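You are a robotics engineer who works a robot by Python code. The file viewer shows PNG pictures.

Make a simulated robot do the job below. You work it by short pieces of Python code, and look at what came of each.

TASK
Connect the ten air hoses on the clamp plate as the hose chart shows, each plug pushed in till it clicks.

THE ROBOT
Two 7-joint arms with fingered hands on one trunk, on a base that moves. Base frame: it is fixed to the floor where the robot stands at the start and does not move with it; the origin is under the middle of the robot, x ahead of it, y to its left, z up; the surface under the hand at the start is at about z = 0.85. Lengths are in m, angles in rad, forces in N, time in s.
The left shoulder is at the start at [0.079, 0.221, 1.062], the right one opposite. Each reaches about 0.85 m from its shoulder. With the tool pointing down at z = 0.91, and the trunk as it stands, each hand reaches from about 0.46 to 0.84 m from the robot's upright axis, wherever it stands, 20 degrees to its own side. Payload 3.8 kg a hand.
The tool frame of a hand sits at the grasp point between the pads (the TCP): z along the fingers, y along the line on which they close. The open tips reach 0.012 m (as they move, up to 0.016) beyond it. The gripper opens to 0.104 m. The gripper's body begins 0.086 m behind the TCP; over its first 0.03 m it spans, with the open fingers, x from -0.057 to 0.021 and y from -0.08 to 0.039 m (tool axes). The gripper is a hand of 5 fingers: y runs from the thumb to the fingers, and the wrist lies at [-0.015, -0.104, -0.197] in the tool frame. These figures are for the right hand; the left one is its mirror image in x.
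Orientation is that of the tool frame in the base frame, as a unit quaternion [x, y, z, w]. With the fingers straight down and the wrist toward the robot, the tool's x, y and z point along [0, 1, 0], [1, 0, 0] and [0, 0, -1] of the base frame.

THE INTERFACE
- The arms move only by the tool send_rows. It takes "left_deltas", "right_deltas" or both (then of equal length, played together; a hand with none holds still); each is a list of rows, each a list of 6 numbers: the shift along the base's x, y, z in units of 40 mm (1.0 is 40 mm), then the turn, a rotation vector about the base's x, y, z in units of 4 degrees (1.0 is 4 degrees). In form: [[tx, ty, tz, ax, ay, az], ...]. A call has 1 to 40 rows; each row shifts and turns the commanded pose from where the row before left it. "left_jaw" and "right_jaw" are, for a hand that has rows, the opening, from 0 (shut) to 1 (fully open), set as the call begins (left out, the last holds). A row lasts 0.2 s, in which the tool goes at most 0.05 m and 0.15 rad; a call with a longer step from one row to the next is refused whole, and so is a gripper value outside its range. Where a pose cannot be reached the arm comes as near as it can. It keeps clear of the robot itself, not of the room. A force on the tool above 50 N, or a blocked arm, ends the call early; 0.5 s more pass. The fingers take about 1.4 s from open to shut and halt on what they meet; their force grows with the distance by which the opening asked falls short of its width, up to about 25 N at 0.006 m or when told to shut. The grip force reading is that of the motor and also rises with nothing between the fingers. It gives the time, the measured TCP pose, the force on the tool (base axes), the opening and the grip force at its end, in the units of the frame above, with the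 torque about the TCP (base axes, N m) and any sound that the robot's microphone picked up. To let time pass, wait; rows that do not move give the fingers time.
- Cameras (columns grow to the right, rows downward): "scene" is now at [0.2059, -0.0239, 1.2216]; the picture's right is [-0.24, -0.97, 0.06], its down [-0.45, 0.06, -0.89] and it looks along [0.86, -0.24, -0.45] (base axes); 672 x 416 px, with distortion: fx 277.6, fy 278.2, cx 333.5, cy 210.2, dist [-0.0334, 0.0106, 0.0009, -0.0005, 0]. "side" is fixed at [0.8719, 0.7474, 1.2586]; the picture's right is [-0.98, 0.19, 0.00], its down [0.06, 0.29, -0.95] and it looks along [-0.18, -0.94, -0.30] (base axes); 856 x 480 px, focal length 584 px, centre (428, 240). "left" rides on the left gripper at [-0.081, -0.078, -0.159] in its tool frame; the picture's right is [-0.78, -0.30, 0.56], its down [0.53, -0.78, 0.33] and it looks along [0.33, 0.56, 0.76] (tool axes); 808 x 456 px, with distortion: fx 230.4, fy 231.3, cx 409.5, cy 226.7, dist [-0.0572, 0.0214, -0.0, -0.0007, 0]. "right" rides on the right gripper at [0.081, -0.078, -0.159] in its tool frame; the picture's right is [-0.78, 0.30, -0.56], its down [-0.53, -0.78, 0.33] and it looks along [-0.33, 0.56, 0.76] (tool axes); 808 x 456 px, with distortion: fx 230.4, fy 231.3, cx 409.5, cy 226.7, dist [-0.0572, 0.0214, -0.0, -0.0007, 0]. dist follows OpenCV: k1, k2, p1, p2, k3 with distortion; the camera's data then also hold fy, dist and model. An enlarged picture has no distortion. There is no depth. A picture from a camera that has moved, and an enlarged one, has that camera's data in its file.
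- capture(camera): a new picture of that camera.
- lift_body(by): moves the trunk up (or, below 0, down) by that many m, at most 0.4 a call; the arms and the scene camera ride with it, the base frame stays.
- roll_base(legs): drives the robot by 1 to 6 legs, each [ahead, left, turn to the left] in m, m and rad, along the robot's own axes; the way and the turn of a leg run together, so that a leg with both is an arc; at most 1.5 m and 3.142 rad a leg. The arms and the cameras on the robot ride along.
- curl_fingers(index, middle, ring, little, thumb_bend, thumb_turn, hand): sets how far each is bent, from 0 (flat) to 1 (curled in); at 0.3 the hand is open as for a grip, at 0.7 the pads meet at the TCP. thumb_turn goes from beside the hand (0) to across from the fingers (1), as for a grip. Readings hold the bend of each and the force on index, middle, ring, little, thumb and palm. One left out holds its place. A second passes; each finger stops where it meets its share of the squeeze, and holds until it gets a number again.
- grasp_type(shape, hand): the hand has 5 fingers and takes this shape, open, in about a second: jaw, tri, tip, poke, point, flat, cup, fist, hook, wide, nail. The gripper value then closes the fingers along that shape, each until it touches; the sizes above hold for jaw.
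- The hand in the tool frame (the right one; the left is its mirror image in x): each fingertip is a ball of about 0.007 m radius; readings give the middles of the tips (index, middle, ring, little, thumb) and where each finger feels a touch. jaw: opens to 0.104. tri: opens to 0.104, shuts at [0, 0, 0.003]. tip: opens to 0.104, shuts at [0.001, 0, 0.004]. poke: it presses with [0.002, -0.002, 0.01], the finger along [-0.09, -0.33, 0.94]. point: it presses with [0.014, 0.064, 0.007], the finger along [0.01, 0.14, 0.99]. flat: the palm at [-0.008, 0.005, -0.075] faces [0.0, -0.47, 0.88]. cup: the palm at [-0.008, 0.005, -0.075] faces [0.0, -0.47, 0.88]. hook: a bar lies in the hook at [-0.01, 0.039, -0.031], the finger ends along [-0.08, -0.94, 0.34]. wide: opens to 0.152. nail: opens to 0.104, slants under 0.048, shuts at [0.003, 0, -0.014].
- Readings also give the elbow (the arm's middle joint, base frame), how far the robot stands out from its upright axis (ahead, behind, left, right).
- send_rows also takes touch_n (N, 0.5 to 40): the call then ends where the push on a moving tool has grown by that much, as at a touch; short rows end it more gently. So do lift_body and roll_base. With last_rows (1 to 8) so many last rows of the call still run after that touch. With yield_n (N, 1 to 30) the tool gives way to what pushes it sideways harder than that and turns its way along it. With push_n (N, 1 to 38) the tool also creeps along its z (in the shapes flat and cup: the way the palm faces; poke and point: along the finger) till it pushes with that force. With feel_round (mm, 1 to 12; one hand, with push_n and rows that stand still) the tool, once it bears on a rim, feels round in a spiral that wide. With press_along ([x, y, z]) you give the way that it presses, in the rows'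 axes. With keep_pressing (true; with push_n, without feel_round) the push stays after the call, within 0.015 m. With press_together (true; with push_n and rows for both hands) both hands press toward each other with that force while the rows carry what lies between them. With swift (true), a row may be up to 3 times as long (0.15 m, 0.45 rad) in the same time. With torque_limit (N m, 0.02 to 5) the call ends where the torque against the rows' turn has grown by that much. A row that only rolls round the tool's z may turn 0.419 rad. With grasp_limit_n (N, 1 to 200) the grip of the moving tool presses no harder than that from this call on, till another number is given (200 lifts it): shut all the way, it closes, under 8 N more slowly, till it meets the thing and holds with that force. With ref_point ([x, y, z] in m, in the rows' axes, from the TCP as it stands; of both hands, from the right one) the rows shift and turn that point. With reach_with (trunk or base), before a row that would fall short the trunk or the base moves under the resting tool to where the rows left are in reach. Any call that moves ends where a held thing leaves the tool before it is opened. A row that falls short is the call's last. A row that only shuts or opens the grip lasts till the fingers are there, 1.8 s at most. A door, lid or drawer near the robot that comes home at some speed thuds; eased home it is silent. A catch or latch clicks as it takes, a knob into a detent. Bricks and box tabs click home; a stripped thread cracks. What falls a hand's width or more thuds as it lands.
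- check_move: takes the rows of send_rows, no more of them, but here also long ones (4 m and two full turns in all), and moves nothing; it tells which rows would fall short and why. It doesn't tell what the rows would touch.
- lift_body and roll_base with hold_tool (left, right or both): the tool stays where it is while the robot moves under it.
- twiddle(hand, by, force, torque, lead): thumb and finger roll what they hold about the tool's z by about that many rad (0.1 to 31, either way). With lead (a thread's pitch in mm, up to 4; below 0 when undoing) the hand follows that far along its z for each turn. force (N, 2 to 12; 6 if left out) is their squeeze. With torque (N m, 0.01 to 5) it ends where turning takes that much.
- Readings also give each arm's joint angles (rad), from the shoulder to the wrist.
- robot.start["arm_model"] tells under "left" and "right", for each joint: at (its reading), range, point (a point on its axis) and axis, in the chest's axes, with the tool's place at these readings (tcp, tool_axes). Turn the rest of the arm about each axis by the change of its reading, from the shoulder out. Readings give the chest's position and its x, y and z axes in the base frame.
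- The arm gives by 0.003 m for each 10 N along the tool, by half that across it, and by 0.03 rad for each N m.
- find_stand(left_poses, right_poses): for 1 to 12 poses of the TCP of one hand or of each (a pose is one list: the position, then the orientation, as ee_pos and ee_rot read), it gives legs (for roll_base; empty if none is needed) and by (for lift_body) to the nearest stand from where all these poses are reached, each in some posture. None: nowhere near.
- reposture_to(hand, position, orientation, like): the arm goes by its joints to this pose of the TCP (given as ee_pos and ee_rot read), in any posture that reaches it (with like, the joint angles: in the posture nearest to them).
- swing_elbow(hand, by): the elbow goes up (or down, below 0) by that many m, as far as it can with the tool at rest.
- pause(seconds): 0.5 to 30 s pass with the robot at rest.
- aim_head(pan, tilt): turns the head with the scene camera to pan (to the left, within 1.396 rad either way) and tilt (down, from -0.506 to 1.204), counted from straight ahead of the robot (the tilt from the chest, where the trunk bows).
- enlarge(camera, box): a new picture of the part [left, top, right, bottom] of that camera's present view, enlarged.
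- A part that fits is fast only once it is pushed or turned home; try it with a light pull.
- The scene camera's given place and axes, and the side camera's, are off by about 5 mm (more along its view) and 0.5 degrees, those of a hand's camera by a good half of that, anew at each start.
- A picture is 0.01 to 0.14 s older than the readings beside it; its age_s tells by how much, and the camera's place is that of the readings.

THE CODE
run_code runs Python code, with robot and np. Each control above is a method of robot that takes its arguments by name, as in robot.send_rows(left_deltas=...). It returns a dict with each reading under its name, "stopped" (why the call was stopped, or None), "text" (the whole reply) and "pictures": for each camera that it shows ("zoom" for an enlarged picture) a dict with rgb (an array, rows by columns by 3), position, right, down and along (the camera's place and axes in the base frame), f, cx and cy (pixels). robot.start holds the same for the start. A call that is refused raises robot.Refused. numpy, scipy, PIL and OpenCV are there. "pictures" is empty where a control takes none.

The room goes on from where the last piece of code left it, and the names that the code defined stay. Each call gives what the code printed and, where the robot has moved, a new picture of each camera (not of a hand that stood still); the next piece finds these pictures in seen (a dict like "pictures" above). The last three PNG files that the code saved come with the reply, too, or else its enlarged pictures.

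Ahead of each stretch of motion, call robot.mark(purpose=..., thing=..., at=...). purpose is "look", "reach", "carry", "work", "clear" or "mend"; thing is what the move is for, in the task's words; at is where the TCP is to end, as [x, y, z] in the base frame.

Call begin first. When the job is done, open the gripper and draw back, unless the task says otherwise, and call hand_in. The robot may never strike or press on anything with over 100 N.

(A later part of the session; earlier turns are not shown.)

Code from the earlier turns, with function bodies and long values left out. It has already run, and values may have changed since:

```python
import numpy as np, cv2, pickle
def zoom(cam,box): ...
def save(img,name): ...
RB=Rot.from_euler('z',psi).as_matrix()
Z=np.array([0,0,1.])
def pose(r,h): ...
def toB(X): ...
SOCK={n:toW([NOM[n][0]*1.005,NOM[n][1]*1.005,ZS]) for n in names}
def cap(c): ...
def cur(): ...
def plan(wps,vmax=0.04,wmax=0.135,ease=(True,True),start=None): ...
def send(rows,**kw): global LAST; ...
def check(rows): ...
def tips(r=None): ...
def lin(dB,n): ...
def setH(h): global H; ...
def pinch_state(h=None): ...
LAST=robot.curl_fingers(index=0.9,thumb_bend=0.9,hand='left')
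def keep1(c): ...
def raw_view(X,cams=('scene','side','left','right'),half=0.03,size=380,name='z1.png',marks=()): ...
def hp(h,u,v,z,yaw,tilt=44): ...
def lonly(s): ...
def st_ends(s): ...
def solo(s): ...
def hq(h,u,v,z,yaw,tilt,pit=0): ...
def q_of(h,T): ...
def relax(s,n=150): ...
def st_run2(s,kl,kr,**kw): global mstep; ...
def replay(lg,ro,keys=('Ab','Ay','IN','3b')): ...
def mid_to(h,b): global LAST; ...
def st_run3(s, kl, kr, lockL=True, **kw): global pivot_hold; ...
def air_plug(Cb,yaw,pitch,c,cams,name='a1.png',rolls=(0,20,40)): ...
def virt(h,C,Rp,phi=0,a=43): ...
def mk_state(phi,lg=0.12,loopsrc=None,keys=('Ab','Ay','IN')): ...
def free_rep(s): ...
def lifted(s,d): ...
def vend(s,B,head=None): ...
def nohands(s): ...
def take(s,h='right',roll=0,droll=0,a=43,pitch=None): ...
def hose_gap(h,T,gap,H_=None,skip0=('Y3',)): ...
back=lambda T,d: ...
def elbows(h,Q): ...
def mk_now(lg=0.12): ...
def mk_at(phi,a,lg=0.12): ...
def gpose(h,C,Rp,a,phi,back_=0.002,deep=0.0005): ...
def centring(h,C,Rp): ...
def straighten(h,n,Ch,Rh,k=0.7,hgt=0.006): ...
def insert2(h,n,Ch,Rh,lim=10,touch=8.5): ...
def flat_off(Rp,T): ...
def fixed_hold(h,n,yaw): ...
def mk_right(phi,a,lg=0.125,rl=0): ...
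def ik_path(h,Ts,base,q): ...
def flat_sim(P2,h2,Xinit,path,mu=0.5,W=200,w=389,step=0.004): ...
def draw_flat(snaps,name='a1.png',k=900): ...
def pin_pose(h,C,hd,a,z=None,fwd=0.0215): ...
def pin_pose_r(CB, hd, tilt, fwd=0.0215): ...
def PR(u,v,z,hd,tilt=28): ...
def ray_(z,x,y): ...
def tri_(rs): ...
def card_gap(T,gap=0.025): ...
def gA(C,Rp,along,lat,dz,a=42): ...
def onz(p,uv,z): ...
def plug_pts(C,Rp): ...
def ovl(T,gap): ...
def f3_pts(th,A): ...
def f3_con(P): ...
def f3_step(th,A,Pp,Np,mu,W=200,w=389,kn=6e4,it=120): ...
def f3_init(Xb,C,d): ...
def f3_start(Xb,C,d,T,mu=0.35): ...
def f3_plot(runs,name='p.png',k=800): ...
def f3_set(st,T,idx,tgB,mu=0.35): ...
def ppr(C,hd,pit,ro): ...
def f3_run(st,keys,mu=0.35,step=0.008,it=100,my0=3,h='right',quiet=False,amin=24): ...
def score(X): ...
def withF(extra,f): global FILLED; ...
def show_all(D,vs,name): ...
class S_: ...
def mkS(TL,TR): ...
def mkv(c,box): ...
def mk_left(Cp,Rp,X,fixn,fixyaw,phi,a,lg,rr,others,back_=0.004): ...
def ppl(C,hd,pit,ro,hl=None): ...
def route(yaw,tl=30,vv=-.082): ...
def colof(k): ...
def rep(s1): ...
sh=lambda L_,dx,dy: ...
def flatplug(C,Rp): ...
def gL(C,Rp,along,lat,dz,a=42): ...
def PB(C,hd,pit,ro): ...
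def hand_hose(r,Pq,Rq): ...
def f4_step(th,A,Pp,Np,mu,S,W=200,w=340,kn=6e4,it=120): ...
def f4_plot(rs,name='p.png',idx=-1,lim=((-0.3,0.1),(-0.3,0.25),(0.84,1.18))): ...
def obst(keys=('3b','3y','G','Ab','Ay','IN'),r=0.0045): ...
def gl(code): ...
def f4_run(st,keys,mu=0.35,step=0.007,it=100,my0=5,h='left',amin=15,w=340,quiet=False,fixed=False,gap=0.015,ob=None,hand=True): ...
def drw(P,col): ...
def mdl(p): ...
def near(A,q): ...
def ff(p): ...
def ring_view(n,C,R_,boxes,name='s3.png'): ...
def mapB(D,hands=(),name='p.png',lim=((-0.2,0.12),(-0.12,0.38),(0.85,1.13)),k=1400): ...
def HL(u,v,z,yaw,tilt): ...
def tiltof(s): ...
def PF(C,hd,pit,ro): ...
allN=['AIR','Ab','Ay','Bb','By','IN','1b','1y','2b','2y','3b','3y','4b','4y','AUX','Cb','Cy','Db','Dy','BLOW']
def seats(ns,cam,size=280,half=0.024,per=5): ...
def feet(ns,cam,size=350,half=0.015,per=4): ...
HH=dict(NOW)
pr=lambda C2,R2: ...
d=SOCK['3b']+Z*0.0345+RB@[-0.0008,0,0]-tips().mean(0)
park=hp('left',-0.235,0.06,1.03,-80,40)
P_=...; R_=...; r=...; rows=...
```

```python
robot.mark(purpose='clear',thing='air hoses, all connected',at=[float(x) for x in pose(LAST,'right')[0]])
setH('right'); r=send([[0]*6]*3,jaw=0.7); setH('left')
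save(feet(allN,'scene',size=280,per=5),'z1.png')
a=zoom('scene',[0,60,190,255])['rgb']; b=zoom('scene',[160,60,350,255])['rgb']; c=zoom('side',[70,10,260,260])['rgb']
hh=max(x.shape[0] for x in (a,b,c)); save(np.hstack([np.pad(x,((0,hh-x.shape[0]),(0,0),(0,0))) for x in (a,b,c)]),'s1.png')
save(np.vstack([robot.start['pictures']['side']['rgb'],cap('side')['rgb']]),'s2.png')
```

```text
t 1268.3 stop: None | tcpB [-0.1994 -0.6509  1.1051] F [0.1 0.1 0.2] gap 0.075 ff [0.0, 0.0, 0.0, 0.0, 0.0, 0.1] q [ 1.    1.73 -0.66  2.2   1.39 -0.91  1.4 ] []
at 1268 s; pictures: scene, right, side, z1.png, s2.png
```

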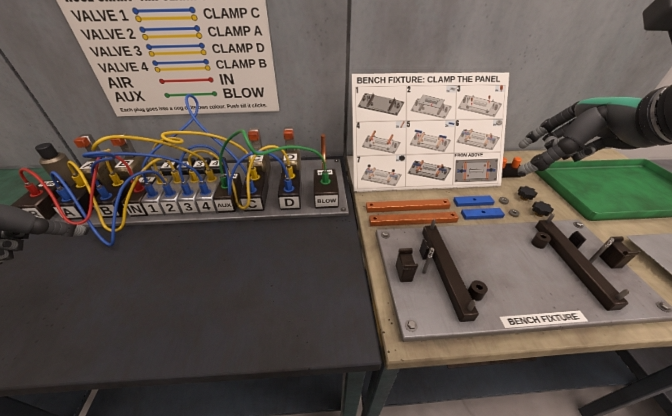

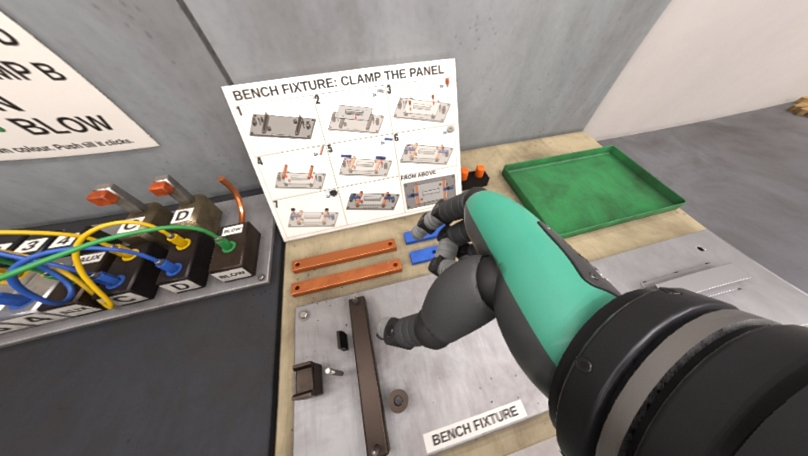

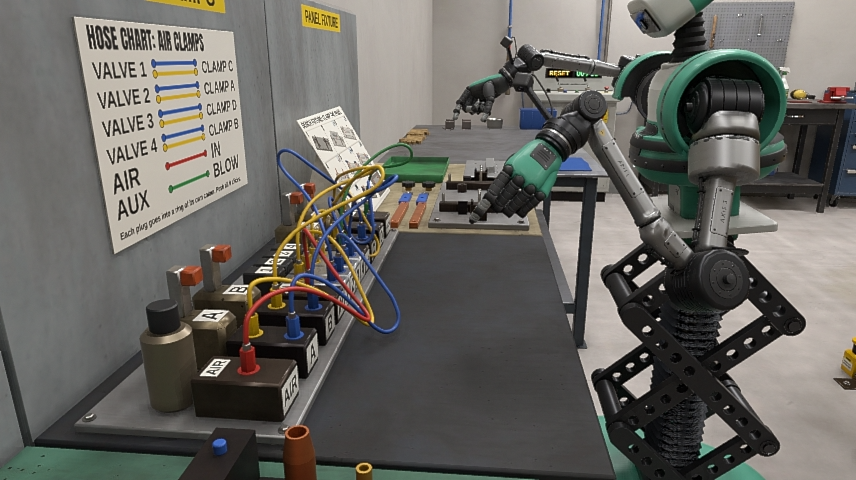

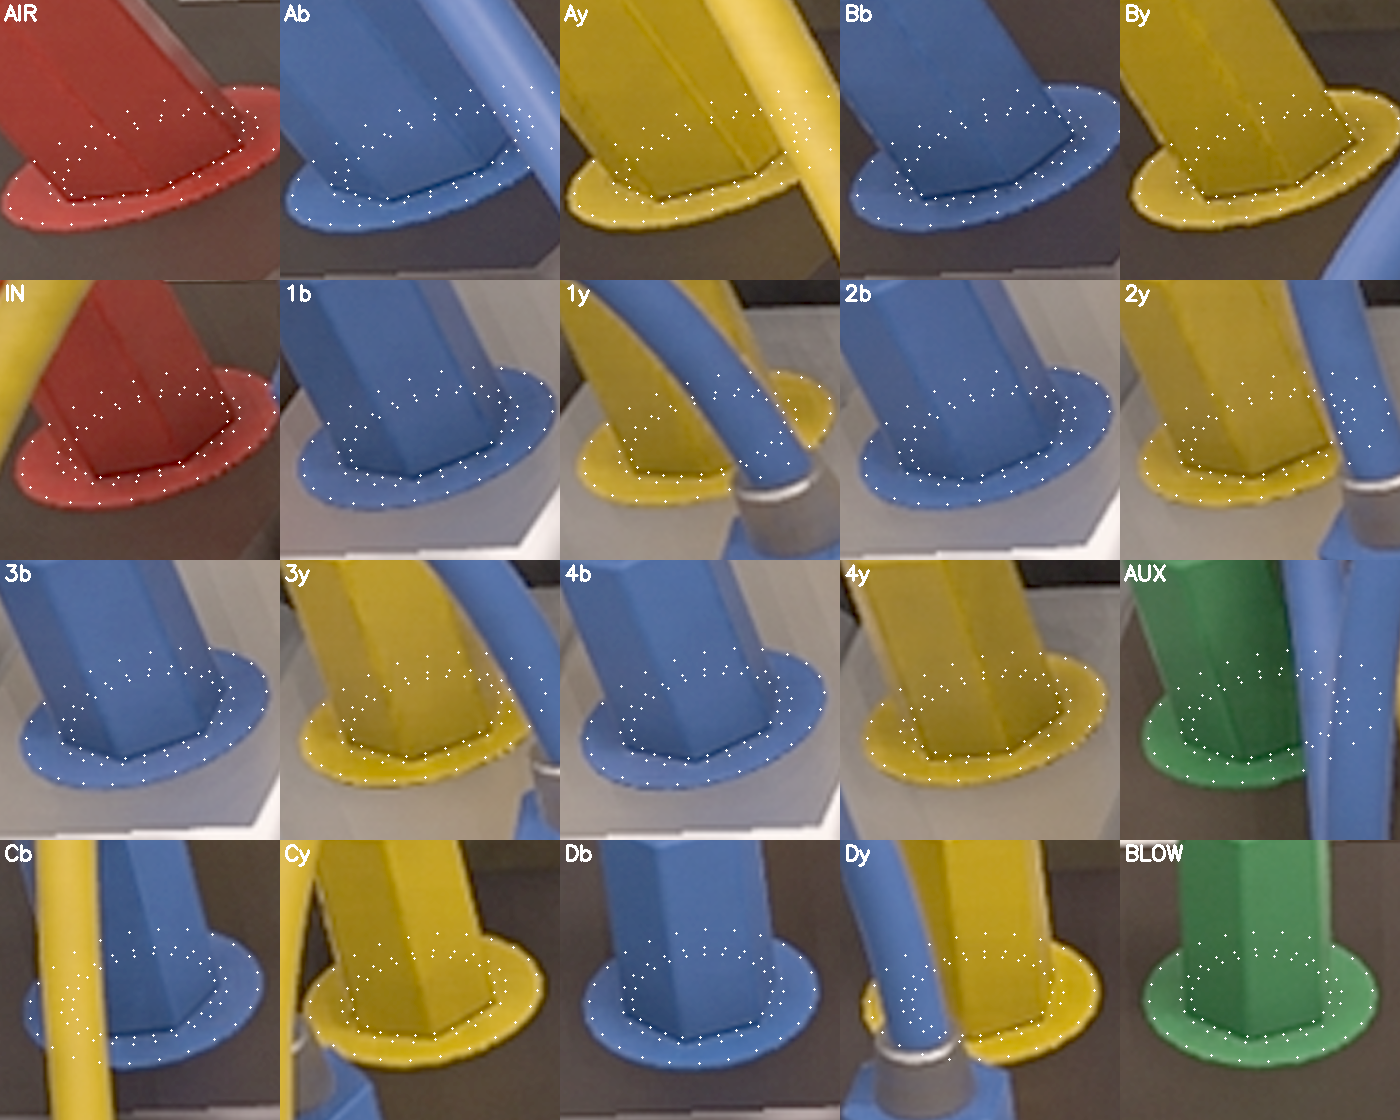

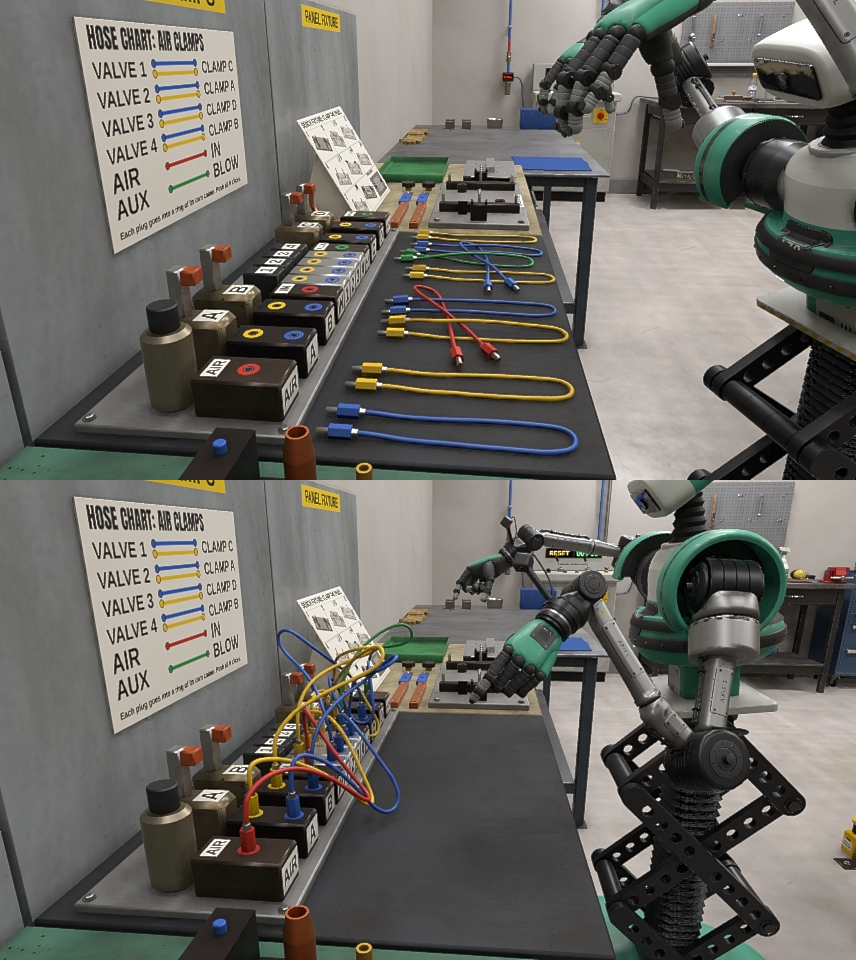

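```python
save(cv2.resize(zoom('scene',[10,85,350,255])['rgb'],None,fx=2,fy=2,interpolation=cv2.INTER_CUBIC),'s1.png')
save(zoom('left',[420,100,807,440])['rgb'],'s3.png')
```

```text
at 1268 s; pictures: s1.png, s3.png
```

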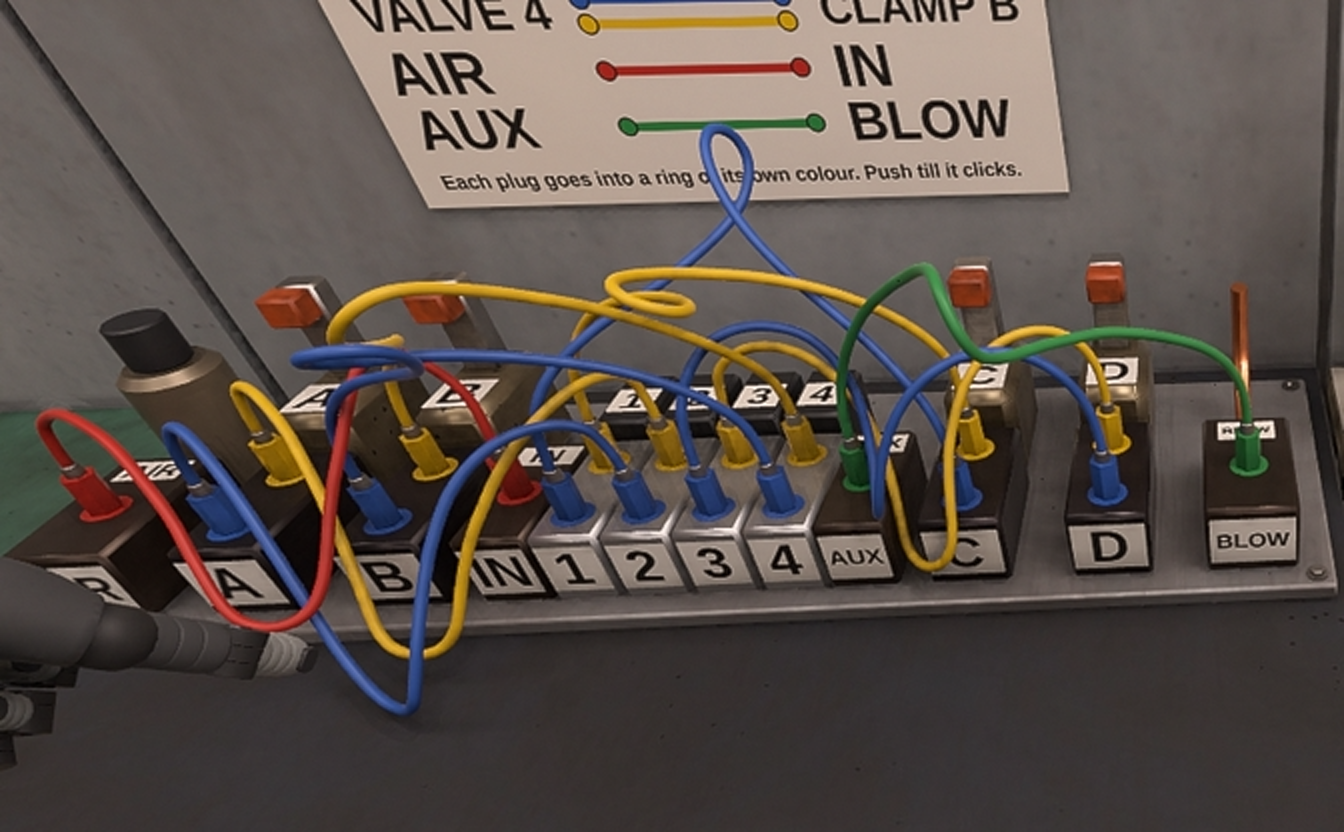

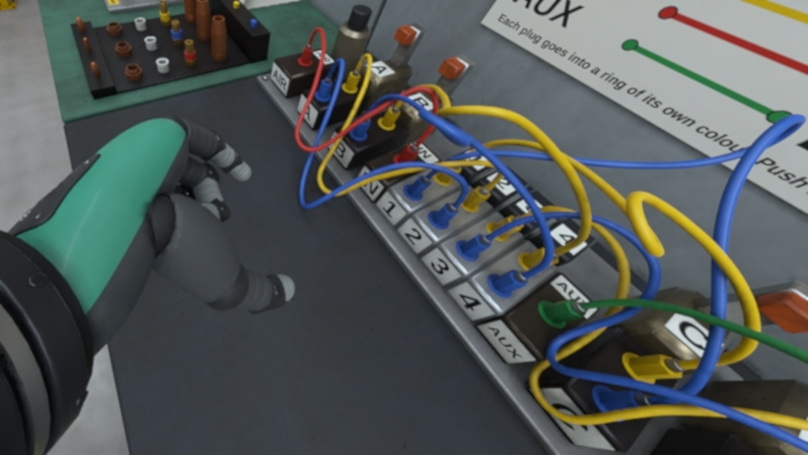

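Request:
hand_in()

```text
Handed in.
```

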